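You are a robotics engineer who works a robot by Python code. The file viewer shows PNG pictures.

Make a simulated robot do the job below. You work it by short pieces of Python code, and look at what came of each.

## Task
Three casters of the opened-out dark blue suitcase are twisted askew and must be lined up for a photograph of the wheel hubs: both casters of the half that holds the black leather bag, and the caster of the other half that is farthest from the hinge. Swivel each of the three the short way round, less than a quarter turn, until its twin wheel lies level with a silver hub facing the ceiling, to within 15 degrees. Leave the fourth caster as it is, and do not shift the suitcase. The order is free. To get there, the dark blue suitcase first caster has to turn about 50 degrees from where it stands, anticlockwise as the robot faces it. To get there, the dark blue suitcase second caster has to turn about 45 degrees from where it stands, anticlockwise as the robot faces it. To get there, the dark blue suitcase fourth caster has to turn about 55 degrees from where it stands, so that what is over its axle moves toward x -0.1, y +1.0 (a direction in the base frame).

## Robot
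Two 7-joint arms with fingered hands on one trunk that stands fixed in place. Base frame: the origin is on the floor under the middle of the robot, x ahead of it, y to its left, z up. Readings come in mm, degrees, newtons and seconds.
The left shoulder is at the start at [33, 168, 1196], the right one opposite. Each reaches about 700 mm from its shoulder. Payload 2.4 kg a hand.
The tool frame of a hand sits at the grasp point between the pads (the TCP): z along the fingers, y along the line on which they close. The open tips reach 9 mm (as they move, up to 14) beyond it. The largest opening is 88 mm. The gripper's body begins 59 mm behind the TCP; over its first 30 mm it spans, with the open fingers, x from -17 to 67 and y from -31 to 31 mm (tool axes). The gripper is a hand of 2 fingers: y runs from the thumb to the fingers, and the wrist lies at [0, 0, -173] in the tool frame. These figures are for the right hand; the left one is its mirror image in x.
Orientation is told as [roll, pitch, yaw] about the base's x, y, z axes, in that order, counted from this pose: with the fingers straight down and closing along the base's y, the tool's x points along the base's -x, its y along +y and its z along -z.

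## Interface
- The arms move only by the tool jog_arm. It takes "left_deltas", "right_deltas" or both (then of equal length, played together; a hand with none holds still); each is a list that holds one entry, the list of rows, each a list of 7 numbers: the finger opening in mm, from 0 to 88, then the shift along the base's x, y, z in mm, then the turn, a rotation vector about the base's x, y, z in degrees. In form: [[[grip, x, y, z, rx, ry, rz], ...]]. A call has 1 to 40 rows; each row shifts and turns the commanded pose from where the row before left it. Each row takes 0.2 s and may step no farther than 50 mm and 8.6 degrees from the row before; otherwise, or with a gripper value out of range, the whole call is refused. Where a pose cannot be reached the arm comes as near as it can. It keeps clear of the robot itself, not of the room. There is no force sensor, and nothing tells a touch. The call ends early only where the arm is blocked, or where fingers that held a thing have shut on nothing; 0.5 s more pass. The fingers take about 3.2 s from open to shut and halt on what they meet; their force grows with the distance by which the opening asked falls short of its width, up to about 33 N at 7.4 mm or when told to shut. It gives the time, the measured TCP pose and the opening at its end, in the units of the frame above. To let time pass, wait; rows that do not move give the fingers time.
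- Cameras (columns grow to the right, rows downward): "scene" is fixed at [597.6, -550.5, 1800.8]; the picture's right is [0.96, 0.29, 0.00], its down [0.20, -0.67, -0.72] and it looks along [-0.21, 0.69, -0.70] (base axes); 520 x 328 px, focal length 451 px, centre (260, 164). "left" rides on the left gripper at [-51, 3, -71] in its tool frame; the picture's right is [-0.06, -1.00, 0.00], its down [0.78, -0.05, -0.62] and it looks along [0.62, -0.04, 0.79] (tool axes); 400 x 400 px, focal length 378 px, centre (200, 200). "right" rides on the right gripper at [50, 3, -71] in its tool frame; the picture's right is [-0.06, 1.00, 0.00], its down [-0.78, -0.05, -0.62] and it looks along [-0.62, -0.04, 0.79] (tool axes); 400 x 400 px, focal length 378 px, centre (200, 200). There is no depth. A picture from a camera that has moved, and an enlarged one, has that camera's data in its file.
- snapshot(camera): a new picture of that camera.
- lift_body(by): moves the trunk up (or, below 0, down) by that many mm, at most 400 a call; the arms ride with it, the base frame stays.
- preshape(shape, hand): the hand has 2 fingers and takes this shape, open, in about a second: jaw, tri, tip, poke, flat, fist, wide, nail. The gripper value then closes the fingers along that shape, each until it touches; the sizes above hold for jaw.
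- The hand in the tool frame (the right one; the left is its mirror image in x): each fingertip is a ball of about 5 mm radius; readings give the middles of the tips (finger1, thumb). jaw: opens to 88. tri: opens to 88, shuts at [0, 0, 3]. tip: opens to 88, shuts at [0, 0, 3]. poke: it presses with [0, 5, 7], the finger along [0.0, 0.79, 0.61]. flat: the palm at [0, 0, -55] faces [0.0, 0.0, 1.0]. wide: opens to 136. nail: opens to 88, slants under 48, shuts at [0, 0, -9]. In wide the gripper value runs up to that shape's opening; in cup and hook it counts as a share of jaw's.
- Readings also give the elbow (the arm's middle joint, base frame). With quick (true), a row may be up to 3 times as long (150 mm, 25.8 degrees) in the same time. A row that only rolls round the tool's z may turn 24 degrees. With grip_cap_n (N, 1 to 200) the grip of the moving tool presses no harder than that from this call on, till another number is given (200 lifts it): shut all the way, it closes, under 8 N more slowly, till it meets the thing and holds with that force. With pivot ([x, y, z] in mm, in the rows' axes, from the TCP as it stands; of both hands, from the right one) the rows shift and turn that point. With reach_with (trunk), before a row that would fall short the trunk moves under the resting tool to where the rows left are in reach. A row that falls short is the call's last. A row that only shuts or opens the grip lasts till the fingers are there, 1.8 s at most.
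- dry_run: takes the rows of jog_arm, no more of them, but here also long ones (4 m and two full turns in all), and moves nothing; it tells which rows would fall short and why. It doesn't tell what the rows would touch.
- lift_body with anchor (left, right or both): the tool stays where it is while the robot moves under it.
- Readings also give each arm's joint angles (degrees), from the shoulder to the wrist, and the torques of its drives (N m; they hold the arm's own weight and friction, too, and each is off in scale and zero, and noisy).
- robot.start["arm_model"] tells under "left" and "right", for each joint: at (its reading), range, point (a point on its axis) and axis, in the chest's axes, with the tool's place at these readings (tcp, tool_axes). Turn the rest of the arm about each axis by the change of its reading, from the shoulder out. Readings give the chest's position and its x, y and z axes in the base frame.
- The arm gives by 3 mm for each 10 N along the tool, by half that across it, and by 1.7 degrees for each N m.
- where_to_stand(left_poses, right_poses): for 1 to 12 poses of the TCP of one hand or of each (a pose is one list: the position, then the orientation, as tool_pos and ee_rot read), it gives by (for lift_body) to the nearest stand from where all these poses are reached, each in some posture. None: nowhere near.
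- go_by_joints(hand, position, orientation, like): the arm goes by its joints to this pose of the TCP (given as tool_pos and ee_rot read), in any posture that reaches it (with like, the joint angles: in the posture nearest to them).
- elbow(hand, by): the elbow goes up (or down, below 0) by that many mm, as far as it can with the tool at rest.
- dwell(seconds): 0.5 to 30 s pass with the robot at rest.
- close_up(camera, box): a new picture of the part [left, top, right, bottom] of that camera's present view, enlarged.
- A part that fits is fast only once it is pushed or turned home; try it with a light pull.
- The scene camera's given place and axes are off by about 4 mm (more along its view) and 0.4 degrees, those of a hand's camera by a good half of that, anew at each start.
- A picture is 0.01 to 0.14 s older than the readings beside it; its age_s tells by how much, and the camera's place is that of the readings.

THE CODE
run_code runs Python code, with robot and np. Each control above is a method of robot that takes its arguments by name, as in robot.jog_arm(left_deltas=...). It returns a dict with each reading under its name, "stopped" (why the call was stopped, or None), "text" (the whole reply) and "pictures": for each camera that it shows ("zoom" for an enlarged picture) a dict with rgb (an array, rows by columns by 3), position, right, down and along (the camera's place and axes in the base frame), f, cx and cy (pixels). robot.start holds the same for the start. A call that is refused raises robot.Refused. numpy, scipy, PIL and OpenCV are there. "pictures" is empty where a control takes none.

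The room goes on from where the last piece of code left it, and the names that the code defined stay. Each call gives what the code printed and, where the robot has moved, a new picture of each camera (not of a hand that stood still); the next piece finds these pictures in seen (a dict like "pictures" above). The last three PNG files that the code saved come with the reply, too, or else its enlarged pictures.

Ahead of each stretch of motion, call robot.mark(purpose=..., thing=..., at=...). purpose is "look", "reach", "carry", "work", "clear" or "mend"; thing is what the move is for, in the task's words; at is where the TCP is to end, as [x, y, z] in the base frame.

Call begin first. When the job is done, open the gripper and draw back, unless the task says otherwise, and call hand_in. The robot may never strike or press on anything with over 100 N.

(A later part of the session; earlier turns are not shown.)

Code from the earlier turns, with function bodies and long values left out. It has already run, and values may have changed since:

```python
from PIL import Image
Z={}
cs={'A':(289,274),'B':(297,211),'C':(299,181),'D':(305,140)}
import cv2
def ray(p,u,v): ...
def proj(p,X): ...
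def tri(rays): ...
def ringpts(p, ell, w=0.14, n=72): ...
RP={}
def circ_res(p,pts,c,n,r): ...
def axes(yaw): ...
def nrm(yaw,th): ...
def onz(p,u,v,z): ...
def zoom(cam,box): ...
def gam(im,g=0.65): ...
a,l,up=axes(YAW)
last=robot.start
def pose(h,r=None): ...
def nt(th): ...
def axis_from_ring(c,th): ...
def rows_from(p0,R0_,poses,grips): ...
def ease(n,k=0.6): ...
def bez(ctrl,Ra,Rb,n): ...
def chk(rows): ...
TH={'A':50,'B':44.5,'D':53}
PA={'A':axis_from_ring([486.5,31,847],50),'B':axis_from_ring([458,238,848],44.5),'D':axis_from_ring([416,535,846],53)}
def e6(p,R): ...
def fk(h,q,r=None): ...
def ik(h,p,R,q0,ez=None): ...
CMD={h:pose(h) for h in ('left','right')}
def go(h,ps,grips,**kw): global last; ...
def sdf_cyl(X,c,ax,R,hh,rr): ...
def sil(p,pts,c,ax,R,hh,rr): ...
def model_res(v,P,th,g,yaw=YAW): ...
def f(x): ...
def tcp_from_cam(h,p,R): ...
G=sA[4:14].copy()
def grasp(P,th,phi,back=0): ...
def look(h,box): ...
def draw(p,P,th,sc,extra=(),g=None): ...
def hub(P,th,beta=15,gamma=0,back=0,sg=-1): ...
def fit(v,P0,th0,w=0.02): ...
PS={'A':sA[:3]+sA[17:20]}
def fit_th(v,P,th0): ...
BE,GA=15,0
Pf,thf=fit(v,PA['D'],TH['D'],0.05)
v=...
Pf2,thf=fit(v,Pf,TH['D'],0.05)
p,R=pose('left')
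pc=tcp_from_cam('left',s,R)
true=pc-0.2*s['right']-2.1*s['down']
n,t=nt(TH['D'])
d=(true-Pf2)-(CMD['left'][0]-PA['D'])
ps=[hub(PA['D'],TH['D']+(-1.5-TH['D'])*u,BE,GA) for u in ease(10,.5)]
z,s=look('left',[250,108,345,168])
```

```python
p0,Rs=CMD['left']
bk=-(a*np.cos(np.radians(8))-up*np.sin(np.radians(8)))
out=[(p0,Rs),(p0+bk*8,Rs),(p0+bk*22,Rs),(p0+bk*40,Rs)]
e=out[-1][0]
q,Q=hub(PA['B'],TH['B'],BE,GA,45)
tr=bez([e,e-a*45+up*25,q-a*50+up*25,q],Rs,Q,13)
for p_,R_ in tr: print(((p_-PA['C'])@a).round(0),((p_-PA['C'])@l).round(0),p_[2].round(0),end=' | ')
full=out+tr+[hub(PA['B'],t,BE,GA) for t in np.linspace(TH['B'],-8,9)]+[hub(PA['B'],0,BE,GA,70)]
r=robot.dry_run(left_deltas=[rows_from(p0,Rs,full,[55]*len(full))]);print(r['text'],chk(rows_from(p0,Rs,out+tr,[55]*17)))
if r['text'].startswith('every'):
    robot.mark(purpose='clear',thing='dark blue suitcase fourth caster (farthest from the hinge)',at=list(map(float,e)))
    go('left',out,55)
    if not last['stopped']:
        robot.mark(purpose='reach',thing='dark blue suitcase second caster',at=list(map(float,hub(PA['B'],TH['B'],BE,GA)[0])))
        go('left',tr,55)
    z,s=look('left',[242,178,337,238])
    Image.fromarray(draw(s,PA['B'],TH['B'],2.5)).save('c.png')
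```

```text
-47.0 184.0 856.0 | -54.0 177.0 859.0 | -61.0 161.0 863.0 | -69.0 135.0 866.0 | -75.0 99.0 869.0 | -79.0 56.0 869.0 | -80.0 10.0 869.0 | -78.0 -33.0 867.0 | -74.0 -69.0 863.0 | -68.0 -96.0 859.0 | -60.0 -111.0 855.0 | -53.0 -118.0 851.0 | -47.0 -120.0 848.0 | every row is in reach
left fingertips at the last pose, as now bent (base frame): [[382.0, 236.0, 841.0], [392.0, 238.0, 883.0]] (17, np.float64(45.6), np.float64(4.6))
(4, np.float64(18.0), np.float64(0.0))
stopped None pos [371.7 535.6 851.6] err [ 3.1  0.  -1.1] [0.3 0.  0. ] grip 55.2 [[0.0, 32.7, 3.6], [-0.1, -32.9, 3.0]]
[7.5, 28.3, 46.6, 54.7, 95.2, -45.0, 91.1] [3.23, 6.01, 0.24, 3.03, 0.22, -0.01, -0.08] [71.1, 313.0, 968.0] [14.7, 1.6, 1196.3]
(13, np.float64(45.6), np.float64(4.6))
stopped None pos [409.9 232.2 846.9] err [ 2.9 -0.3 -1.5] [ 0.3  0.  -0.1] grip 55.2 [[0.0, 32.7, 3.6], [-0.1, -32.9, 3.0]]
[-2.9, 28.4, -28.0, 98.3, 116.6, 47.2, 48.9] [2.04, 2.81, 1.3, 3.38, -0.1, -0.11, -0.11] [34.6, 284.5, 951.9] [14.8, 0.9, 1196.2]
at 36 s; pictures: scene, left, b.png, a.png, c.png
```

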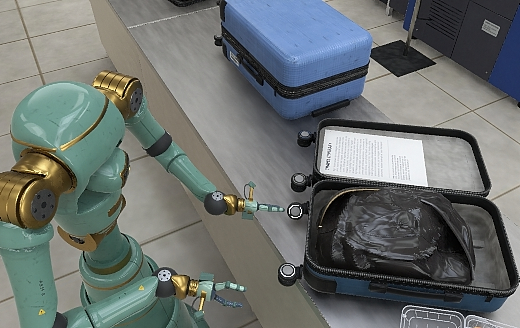

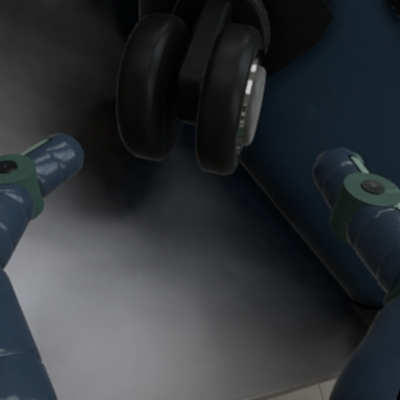

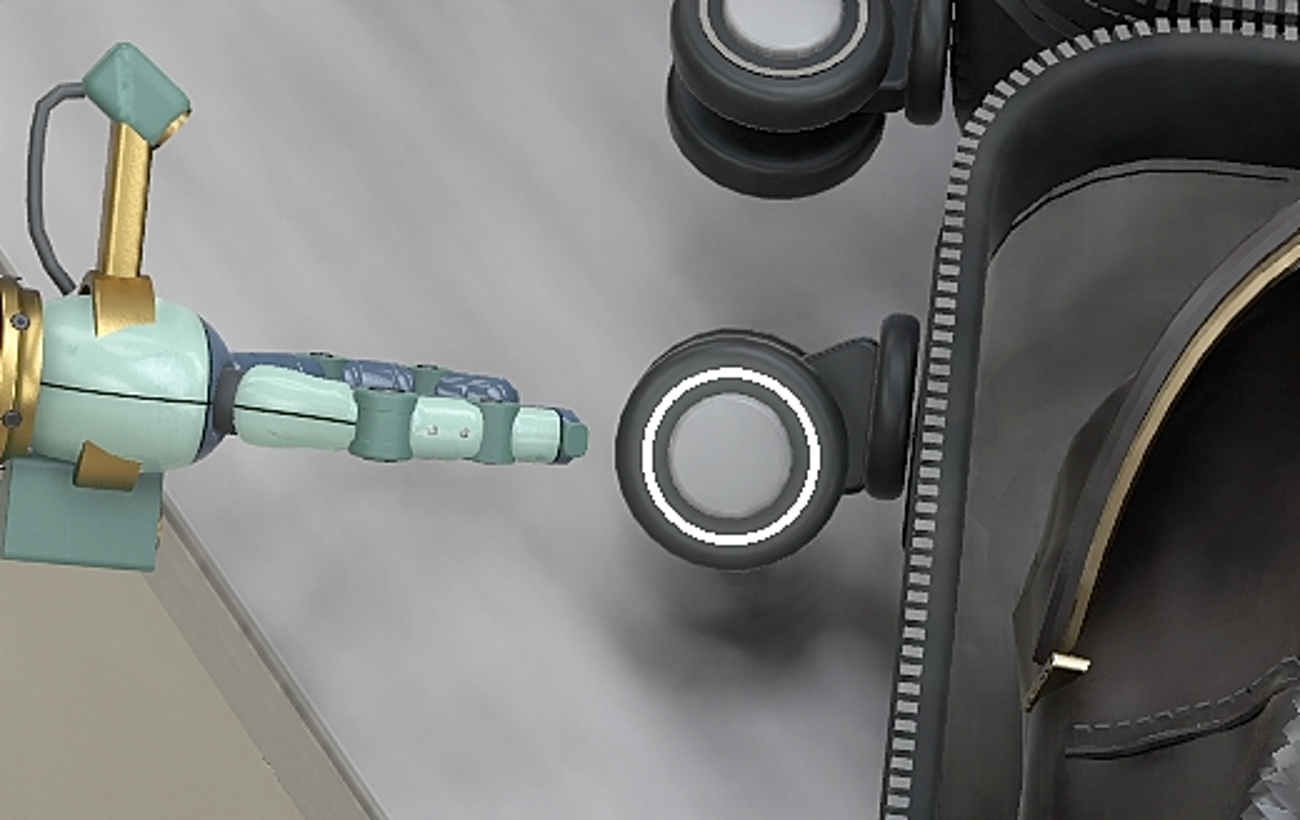

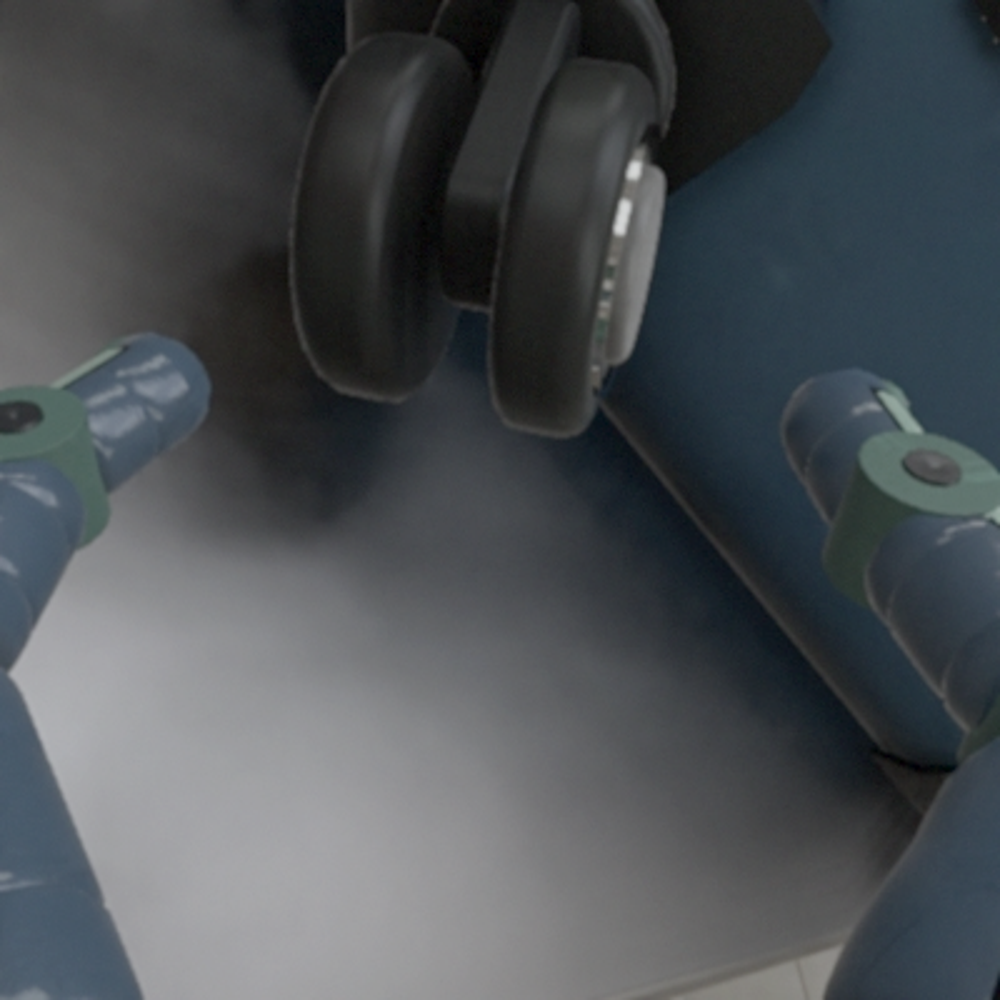

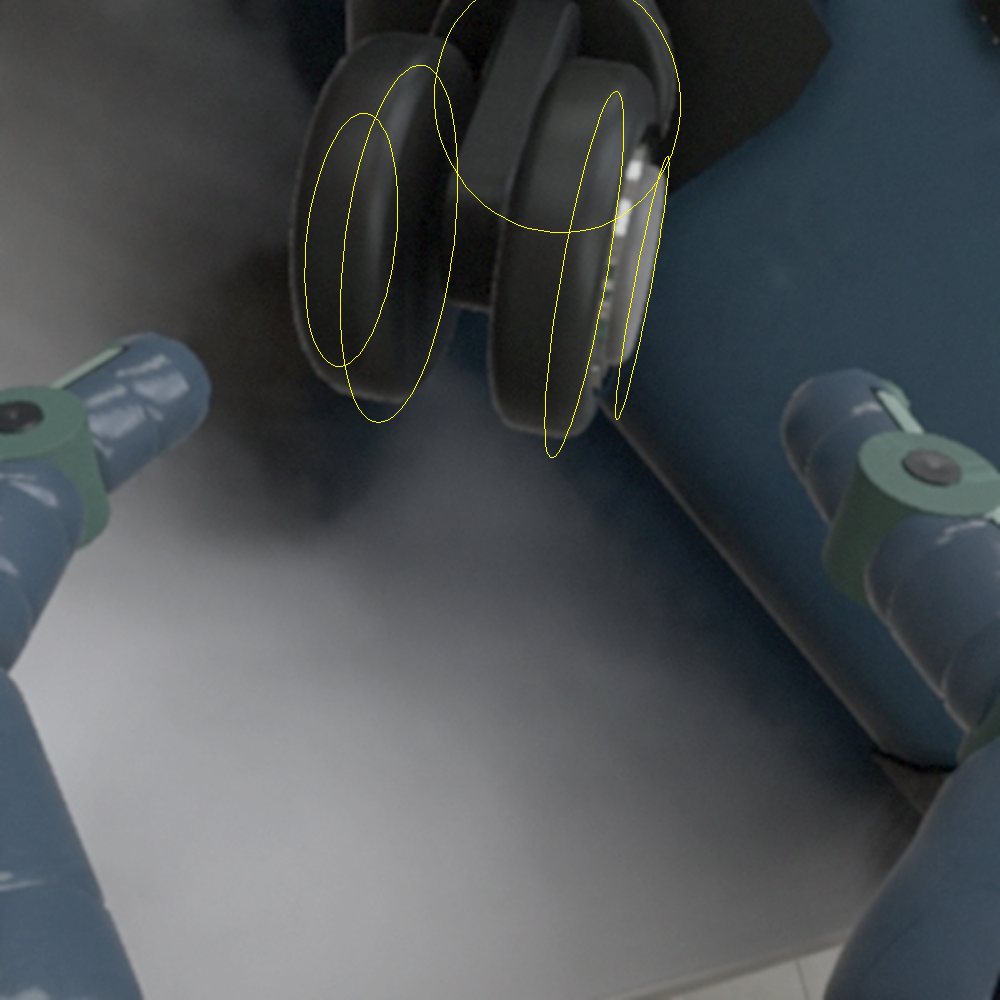

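```python
v=dict(p=s,w1=np.array([(600,60),(645,78),(535,120),(503,230),(489,350),(545,436),(583,430)])/2.5,w2=np.array([(400,33),(340,68),(303,160),(290,260),(305,355),(375,400),(428,378)])/2.5,disc=np.array([(676,85),(660,15),(440,10)])/2.5,ring=np.array([(635,165),(622,217),(597,378)])/2.5)
Pf,thf=fit(v,PA['B'],TH['B'],0.05)
p,R=pose('left');pc=tcp_from_cam('left',s,R)
true=pc-0.2*s['right']-2.1*s['down']
n,t=nt(TH['B'])
d=(true-Pf)-(CMD['left'][0]-PA['B']);print('err a,t,n',d@a,d@t,d@n)
CMD['left']=(PA['B']+true-Pf+0.8*a+0.5*t,CMD['left'][1])
ps=[hub(PA['B'],TH['B'],BE,GA,b) for b in (36,22,8,0)]
go('left',ps,55)
z,s=look('left',[242,178,337,238])
Image.fromarray(draw(s,Pf,TH['B'],2.5)).save('a.png')
```

```text
fit [453.9 257.9 845.6  45. ] [ 2.9  3.7 -1. ] 0.6
err a,t,n -0.0799557793848562 0.4429771734157083 2.391006325833079
(4, np.float64(14.0), np.float64(0.0))
stopped None pos [450.  250.1 838. ] err [ 1.2  3.3 -2.1] [ 0.2  0.1 -0. ] grip 55.2 [[0.0, 32.7, 3.6], [-0.1, -32.9, 3.0]]
[5.2, 27.7, -28.7, 87.5, 117.2, 42.7, 52.3] [3.76, 2.27, 0.89, 2.8, -0.18, -0.1, -0.02] [65.2, 283.4, 952.1] [14.9, 0.9, 1196.5]
at 38 s; pictures: scene, left, b.png, a.png
```

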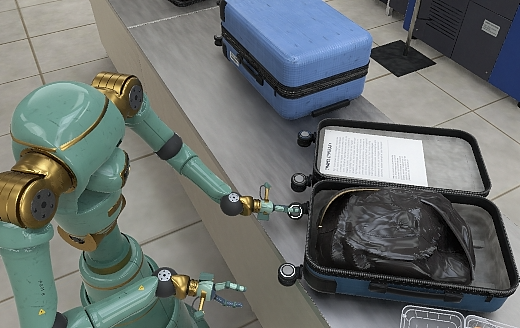

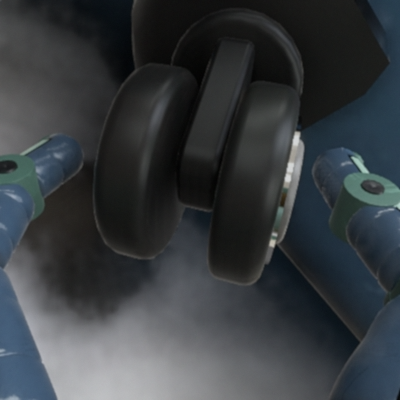

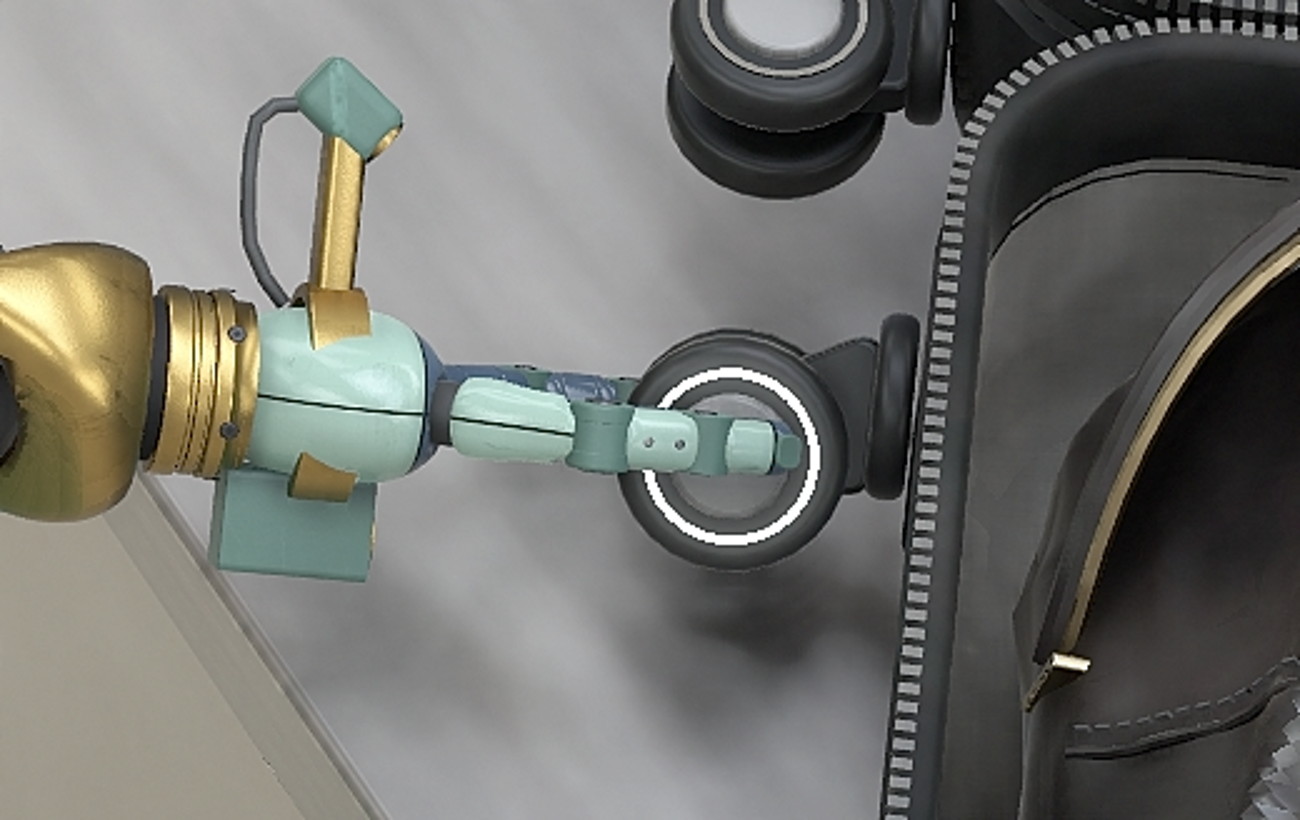

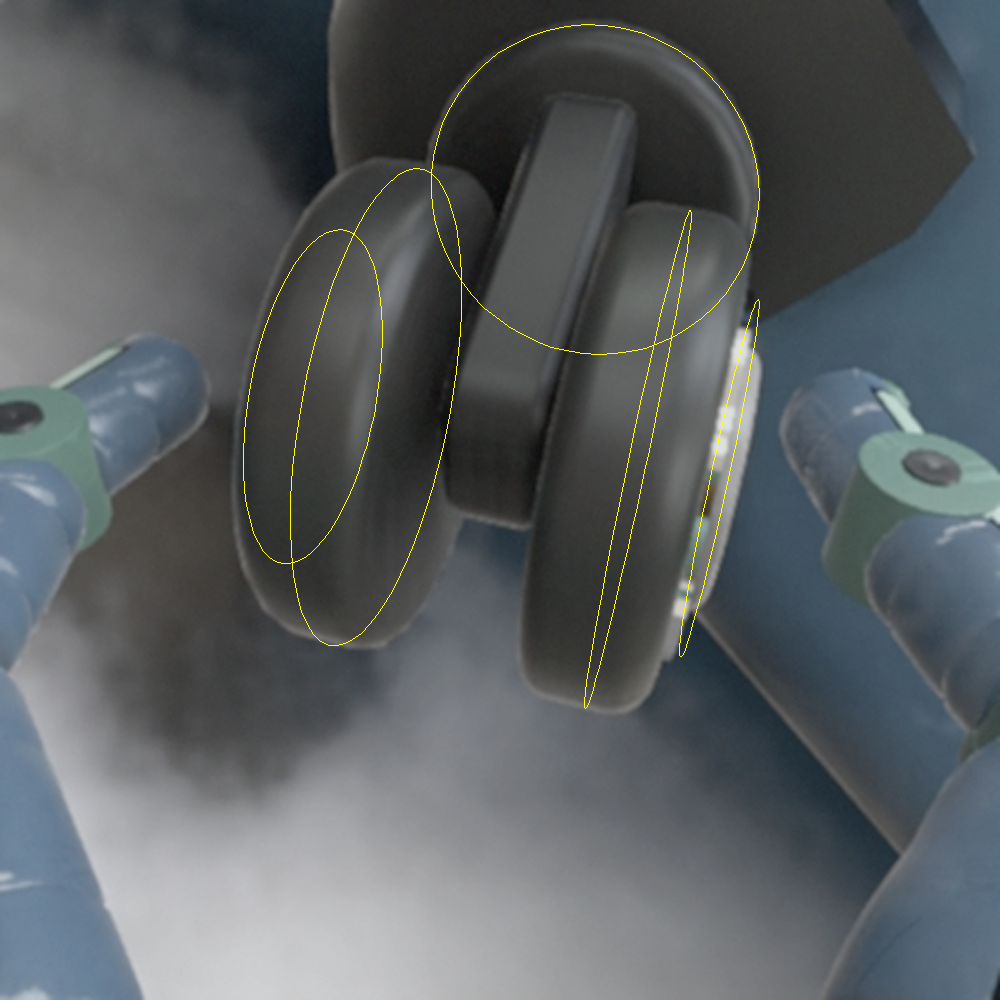

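```python
tgt=CMD['left']; CMD['left']=(tgt[0]-1.4*n,tgt[1])
go('left',[tgt,tgt],[50,28],grip_cap_n=15)
z,s=look('left',[242,178,337,238])
Image.fromarray(draw(z,PS['B'],TH['B'],2.5)).save('b.png')
ps=[hub(PA['B'],TH['B']+(-6-TH['B'])*u,BE,GA) for u in ease(9,.5)]
print(robot.dry_run(left_deltas=[rows_from(*CMD['left'],ps,[28]*len(ps))])['text'])
```

```text
(2, np.float64(1.4), np.float64(0.0))
stopped None pos [451.  249.8 837.7] err [ 2.2  3.  -2.4] [ 0.1  0.1 -0. ] grip 33.4 [[0.5, 22.2, 2.8], [-0.1, -22.4, 3.3]]
[5.3, 27.7, -28.7, 87.6, 117.3, 42.6, 52.2] [2.26, 2.64, 0.61, 3.22, -0.11, 0.16, -0.12] [65.2, 283.4, 952.1] [16.2, -0.3, 1197.5]
every row is in reach
left fingertips at the last pose, as now bent (base frame): [[448.0, 245.0, 824.0], [459.0, 251.0, 867.0]]
at 39 s; pictures: scene, left, a.png, b.png
```

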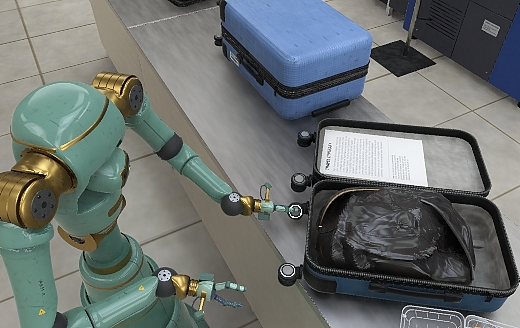

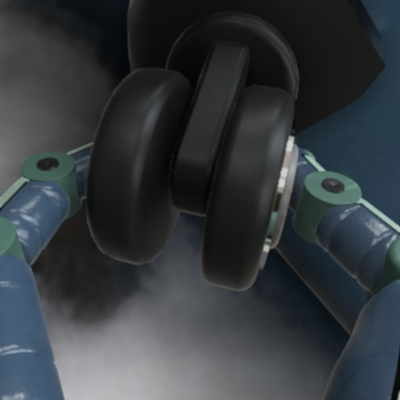

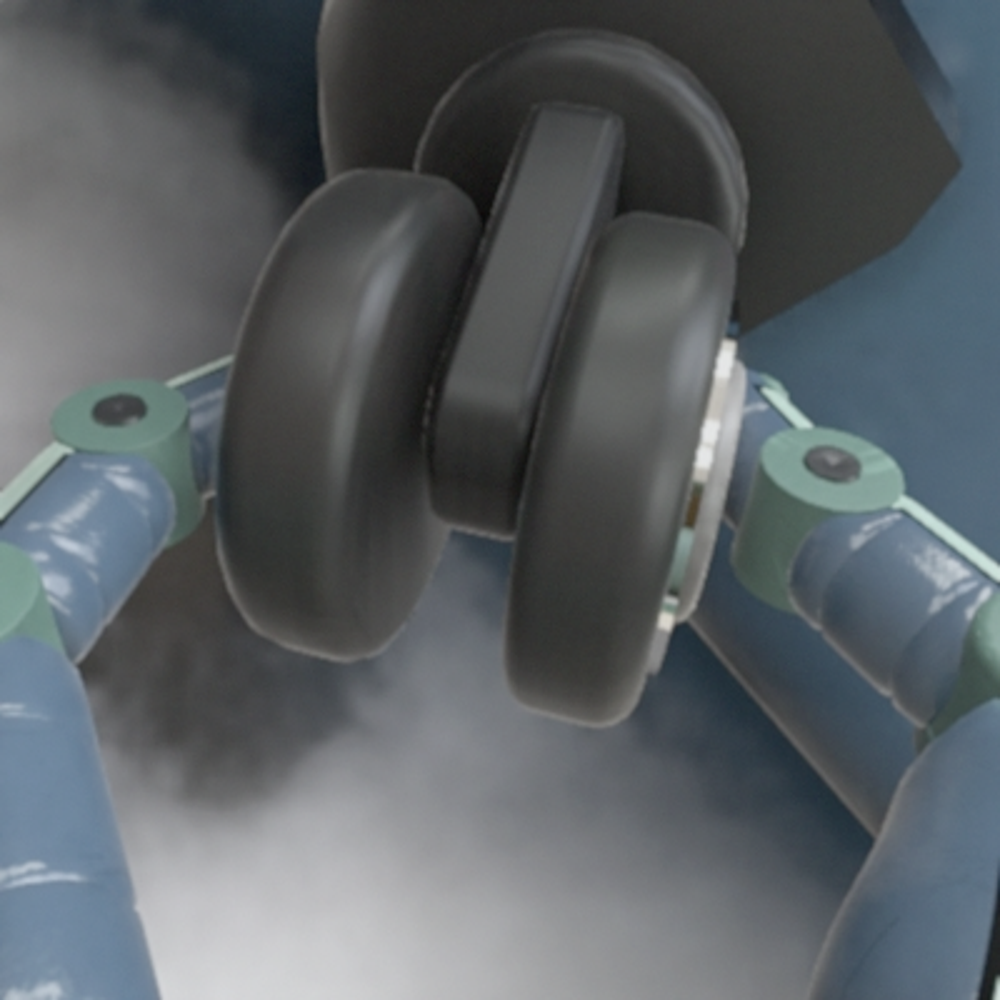

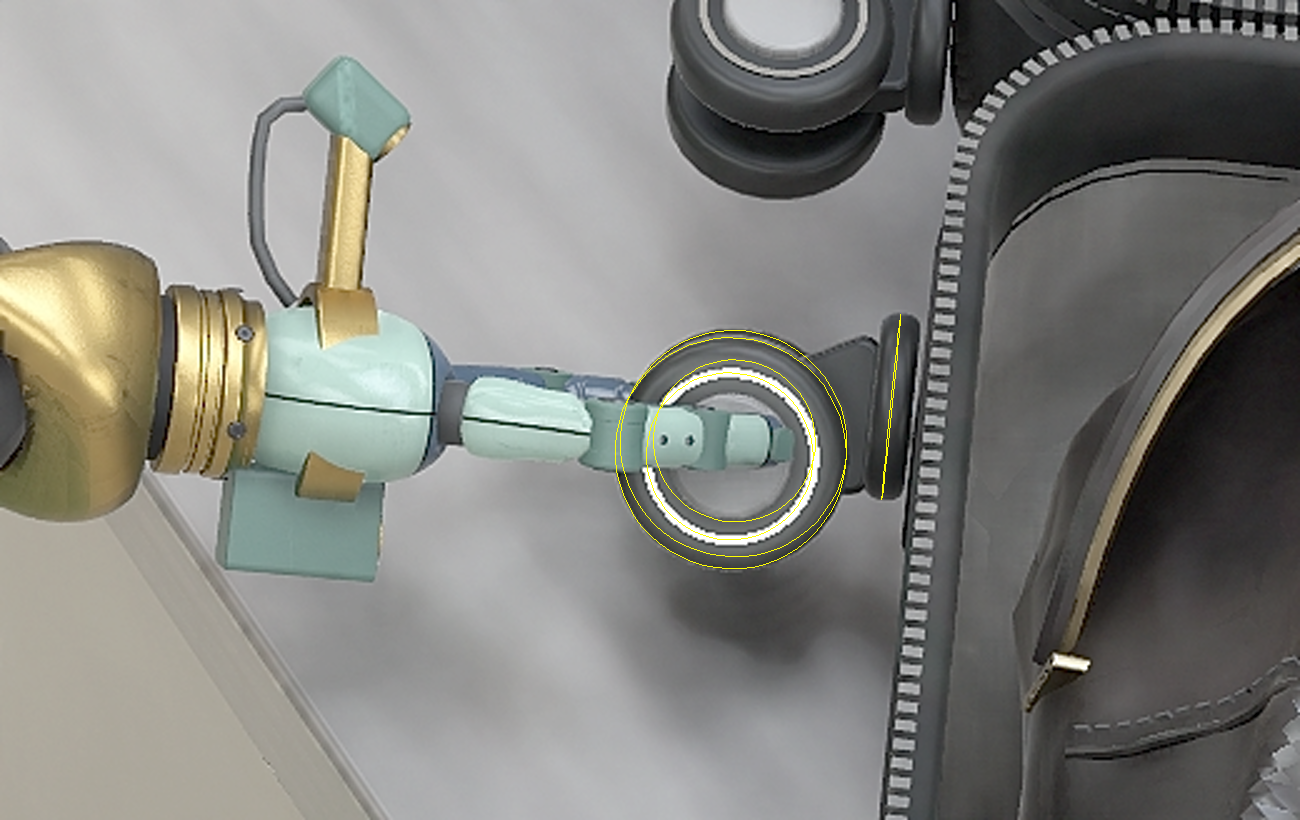

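```python
robot.mark(purpose='work',thing='dark blue suitcase second caster',at=list(map(float,hub(PA['B'],-1.5,BE,GA)[0])))
ps=[hub(PA['B'],TH['B']+(-1.5-TH['B'])*u,BE,GA) for u in ease(9,.5)]
go('left',ps,28)
z,s=look('left',[242,178,337,238])
Image.fromarray(draw(z,PS['B'],0,2.5)).save('b.png')
```

```text
(9, np.float64(1.1), np.float64(6.4))
stopped None pos [452.  248.  844.2] err [ 2.9  3.6 -3. ] [ 0.3 -0.1 -0.2] grip 32.5 [[0.5, 22.2, 2.8], [0.5, -21.5, 3.1]]
[-0.1, 26.6, -16.6, 92.8, 133.1, 24.5, 77.5] [1.71, 2.45, 0.5, 3.12, 0.07, -0.14, -0.04] [45.7, 280.5, 949.8] [16.3, -0.1, 1197.5]
at 41 s; pictures: scene, left, a.png, b.png
```

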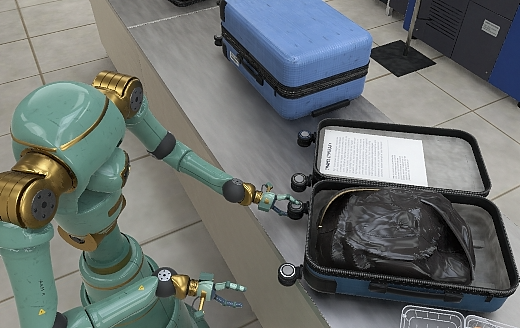

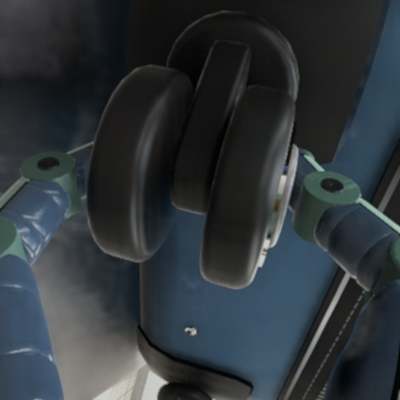

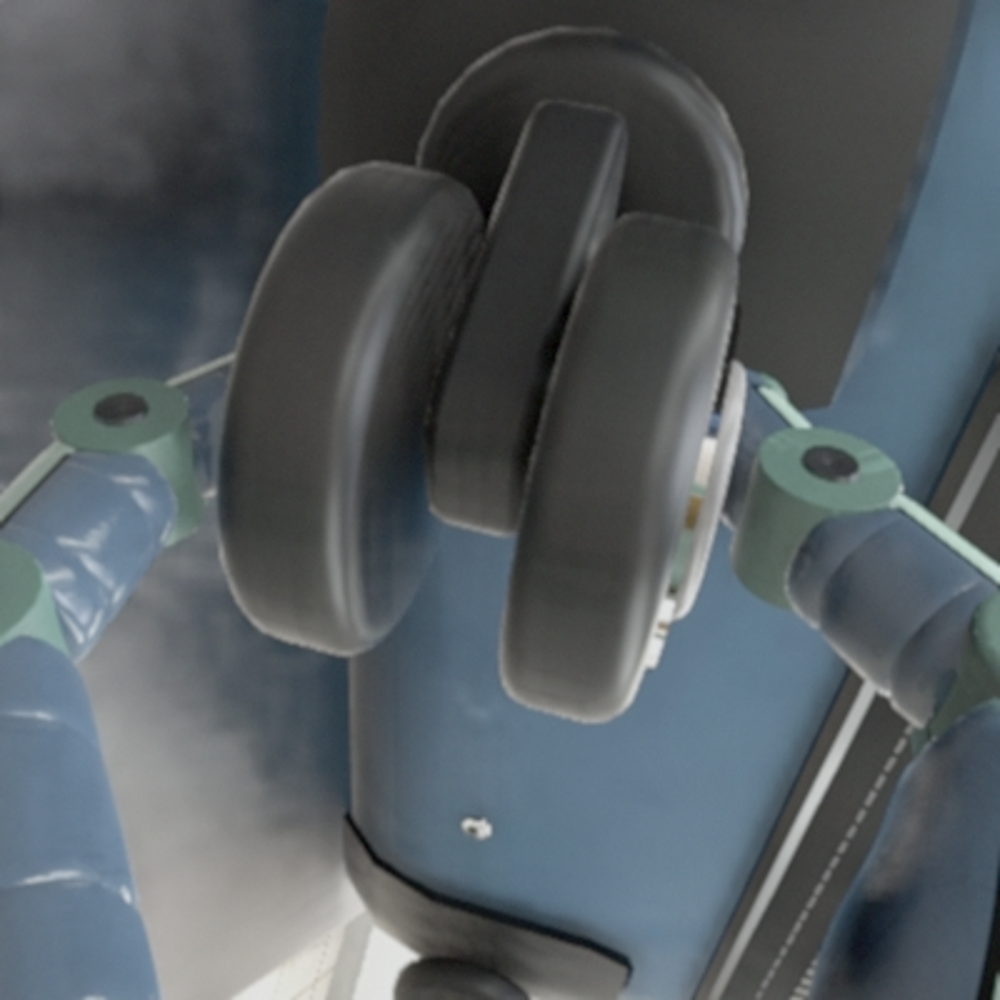

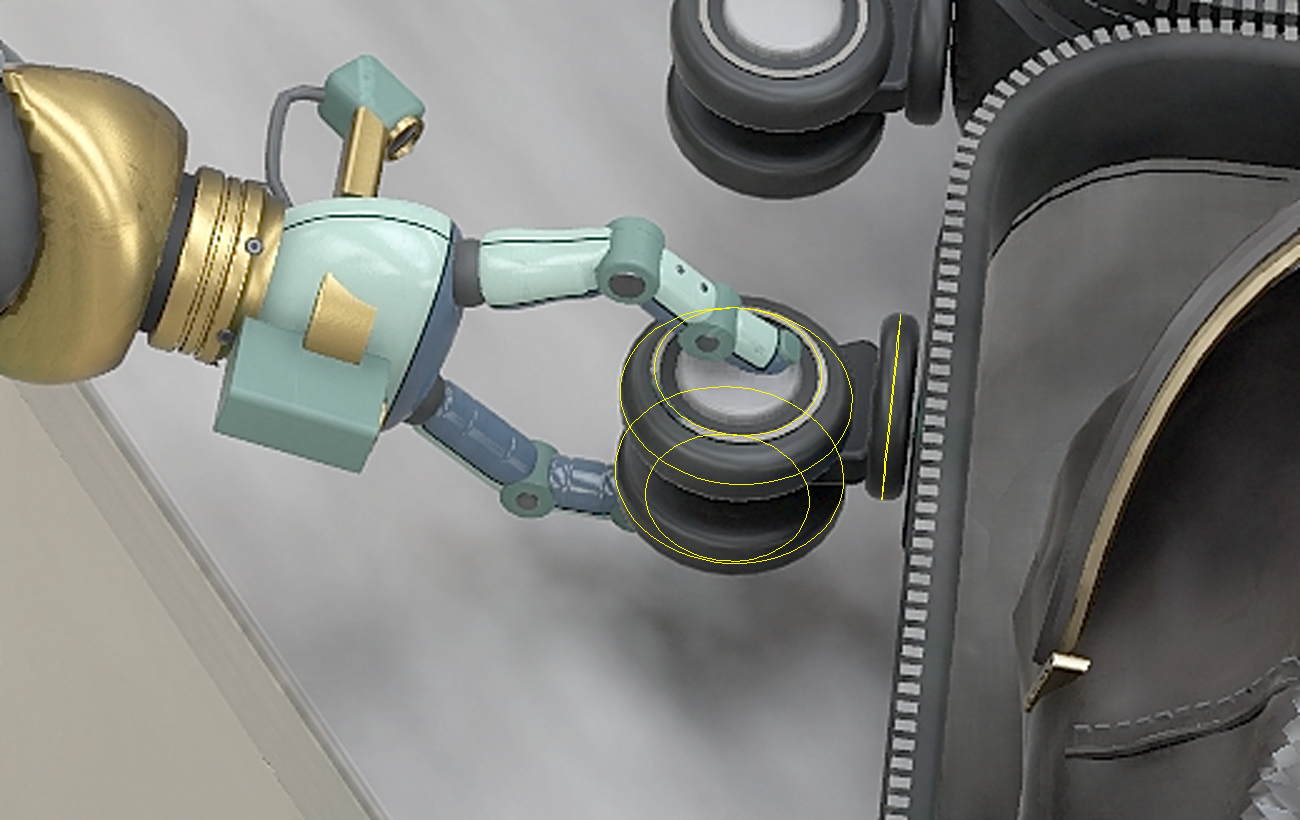

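```python
p0,Rs=CMD['left']
out=[(p0,Rs),(p0+bk*8,Rs),(p0+bk*22,Rs),(p0+bk*40,Rs)]
e=out[-1][0]; pe=e-a*50+up*65+l*15
ps=out+bez([e,e+bk*35,pe],Rs,Rs,5)
gr=[55]*5+[62,70,79,88]
r=robot.dry_run(left_deltas=[rows_from(p0,Rs,ps,gr)]);print(r['text'])
if r['text'].startswith('every'):
    robot.mark(purpose='clear',thing='dark blue suitcase second caster',at=list(map(float,pe)))
    go('left',ps,gr)
ims=[];ZE={}
for k,(u,v) in cs.items():
    z=ZE[k]=zoom('scene',[u-39,v-25,u+39,v+25])
    th0={'A':2,'C':5.6}.get(k,0); n,t=nt(th0); uu=np.linspace(0,2*np.pi,40)[:,None]
    e0=cv2.fitEllipse(proj(z,PS[k]+G[0]*t+G[1]*n+G[2]*(np.cos(uu)*a+np.sin(uu)*t)).astype(np.float32))
    pts,_=ringpts(z,e0,w=0.1); print(k,end=' '); fit_th(dict(p=z,ring=pts),PS[k],th0)
    g0=cv2.cvtColor(Z[k]['rgb'][:,360:],cv2.COLOR_RGB2GRAY).astype(np.float32);g1=cv2.cvtColor(z['rgb'][:,360:],cv2.COLOR_RGB2GRAY).astype(np.float32)
    print('  suitcase shift px',np.round(cv2.phaseCorrelate(g0,g1)[0],2))
    ims.append(gam(z['rgb'],.8))
Image.fromarray(np.vstack([np.hstack(ims[:2]),np.hstack(ims[2:])])).resize((1560,984),Image.LANCZOS).save('a.png')
```

```text
every row is in reach
left fingertips at the last pose, as now bent (base frame): [[357.0, 249.0, 894.0], [368.0, 251.0, 935.0]]
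(9, np.float64(23.5), np.float64(0.0))
stopped None pos [359.  250.3 918. ] err [0.7 4.  0.3] [ 0.3  0.1 -0.2] grip 87.6 [[0.2, 50.5, 3.7], [0.1, -50.1, 2.7]]
[-22.1, 39.7, -11.0, 125.5, 141.4, 39.0, 74.6] [1.05, 2.86, 1.02, 2.86, -0.17, -0.18, -0.03] [-31.7, 335.4, 992.3] [15.5, 0.3, 1196.8]
A theta [1.4] 0.07
  suitcase shift px [-0.06 -0.  ]
B theta [0.3] 0.05
  suitcase shift px [-0.07  0.01]
C theta [7.4] 0.1
  suitcase shift px [-0.02 -0.01]
D theta [0.2] 0.07
  suitcase shift px [-0.01  0.  ]
at 44 s; pictures: scene, left, a.png
```

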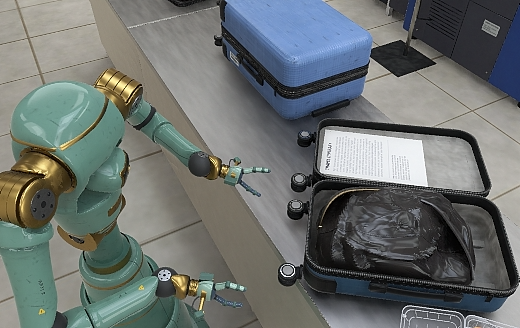

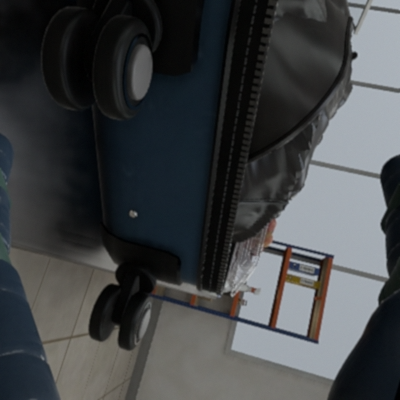

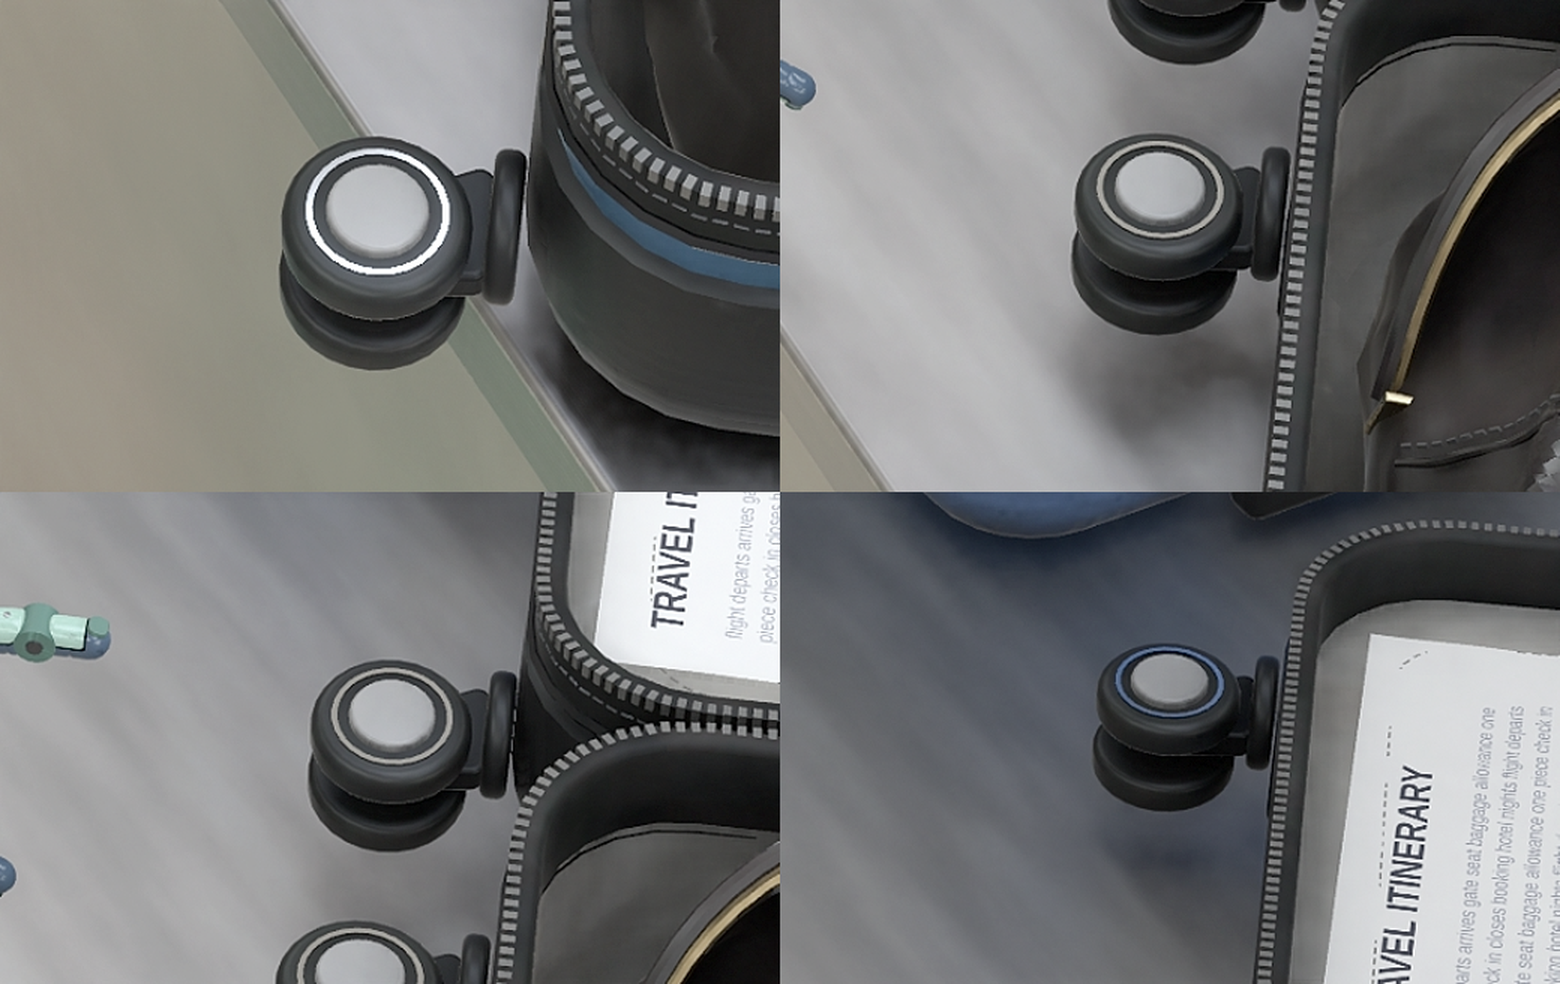

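```python
print('start',end=' ');fit_th(dict(p=Z['C'],ring=RP['C']),PS['C'],5)
print(last['left_tool_pos'],last['left_gripper_width'],last['right_tool_pos'],last['right_gripper_width'])
```

```text
start theta [5.4] 0.1
[359.0, 250.3, 918.0] 87.6 [402.9, -69.8, 885.0] 58.3
at 44 s; pictures: none, as the robot has not moved
```

Request:
hand_in()

```text
Handed in.
```

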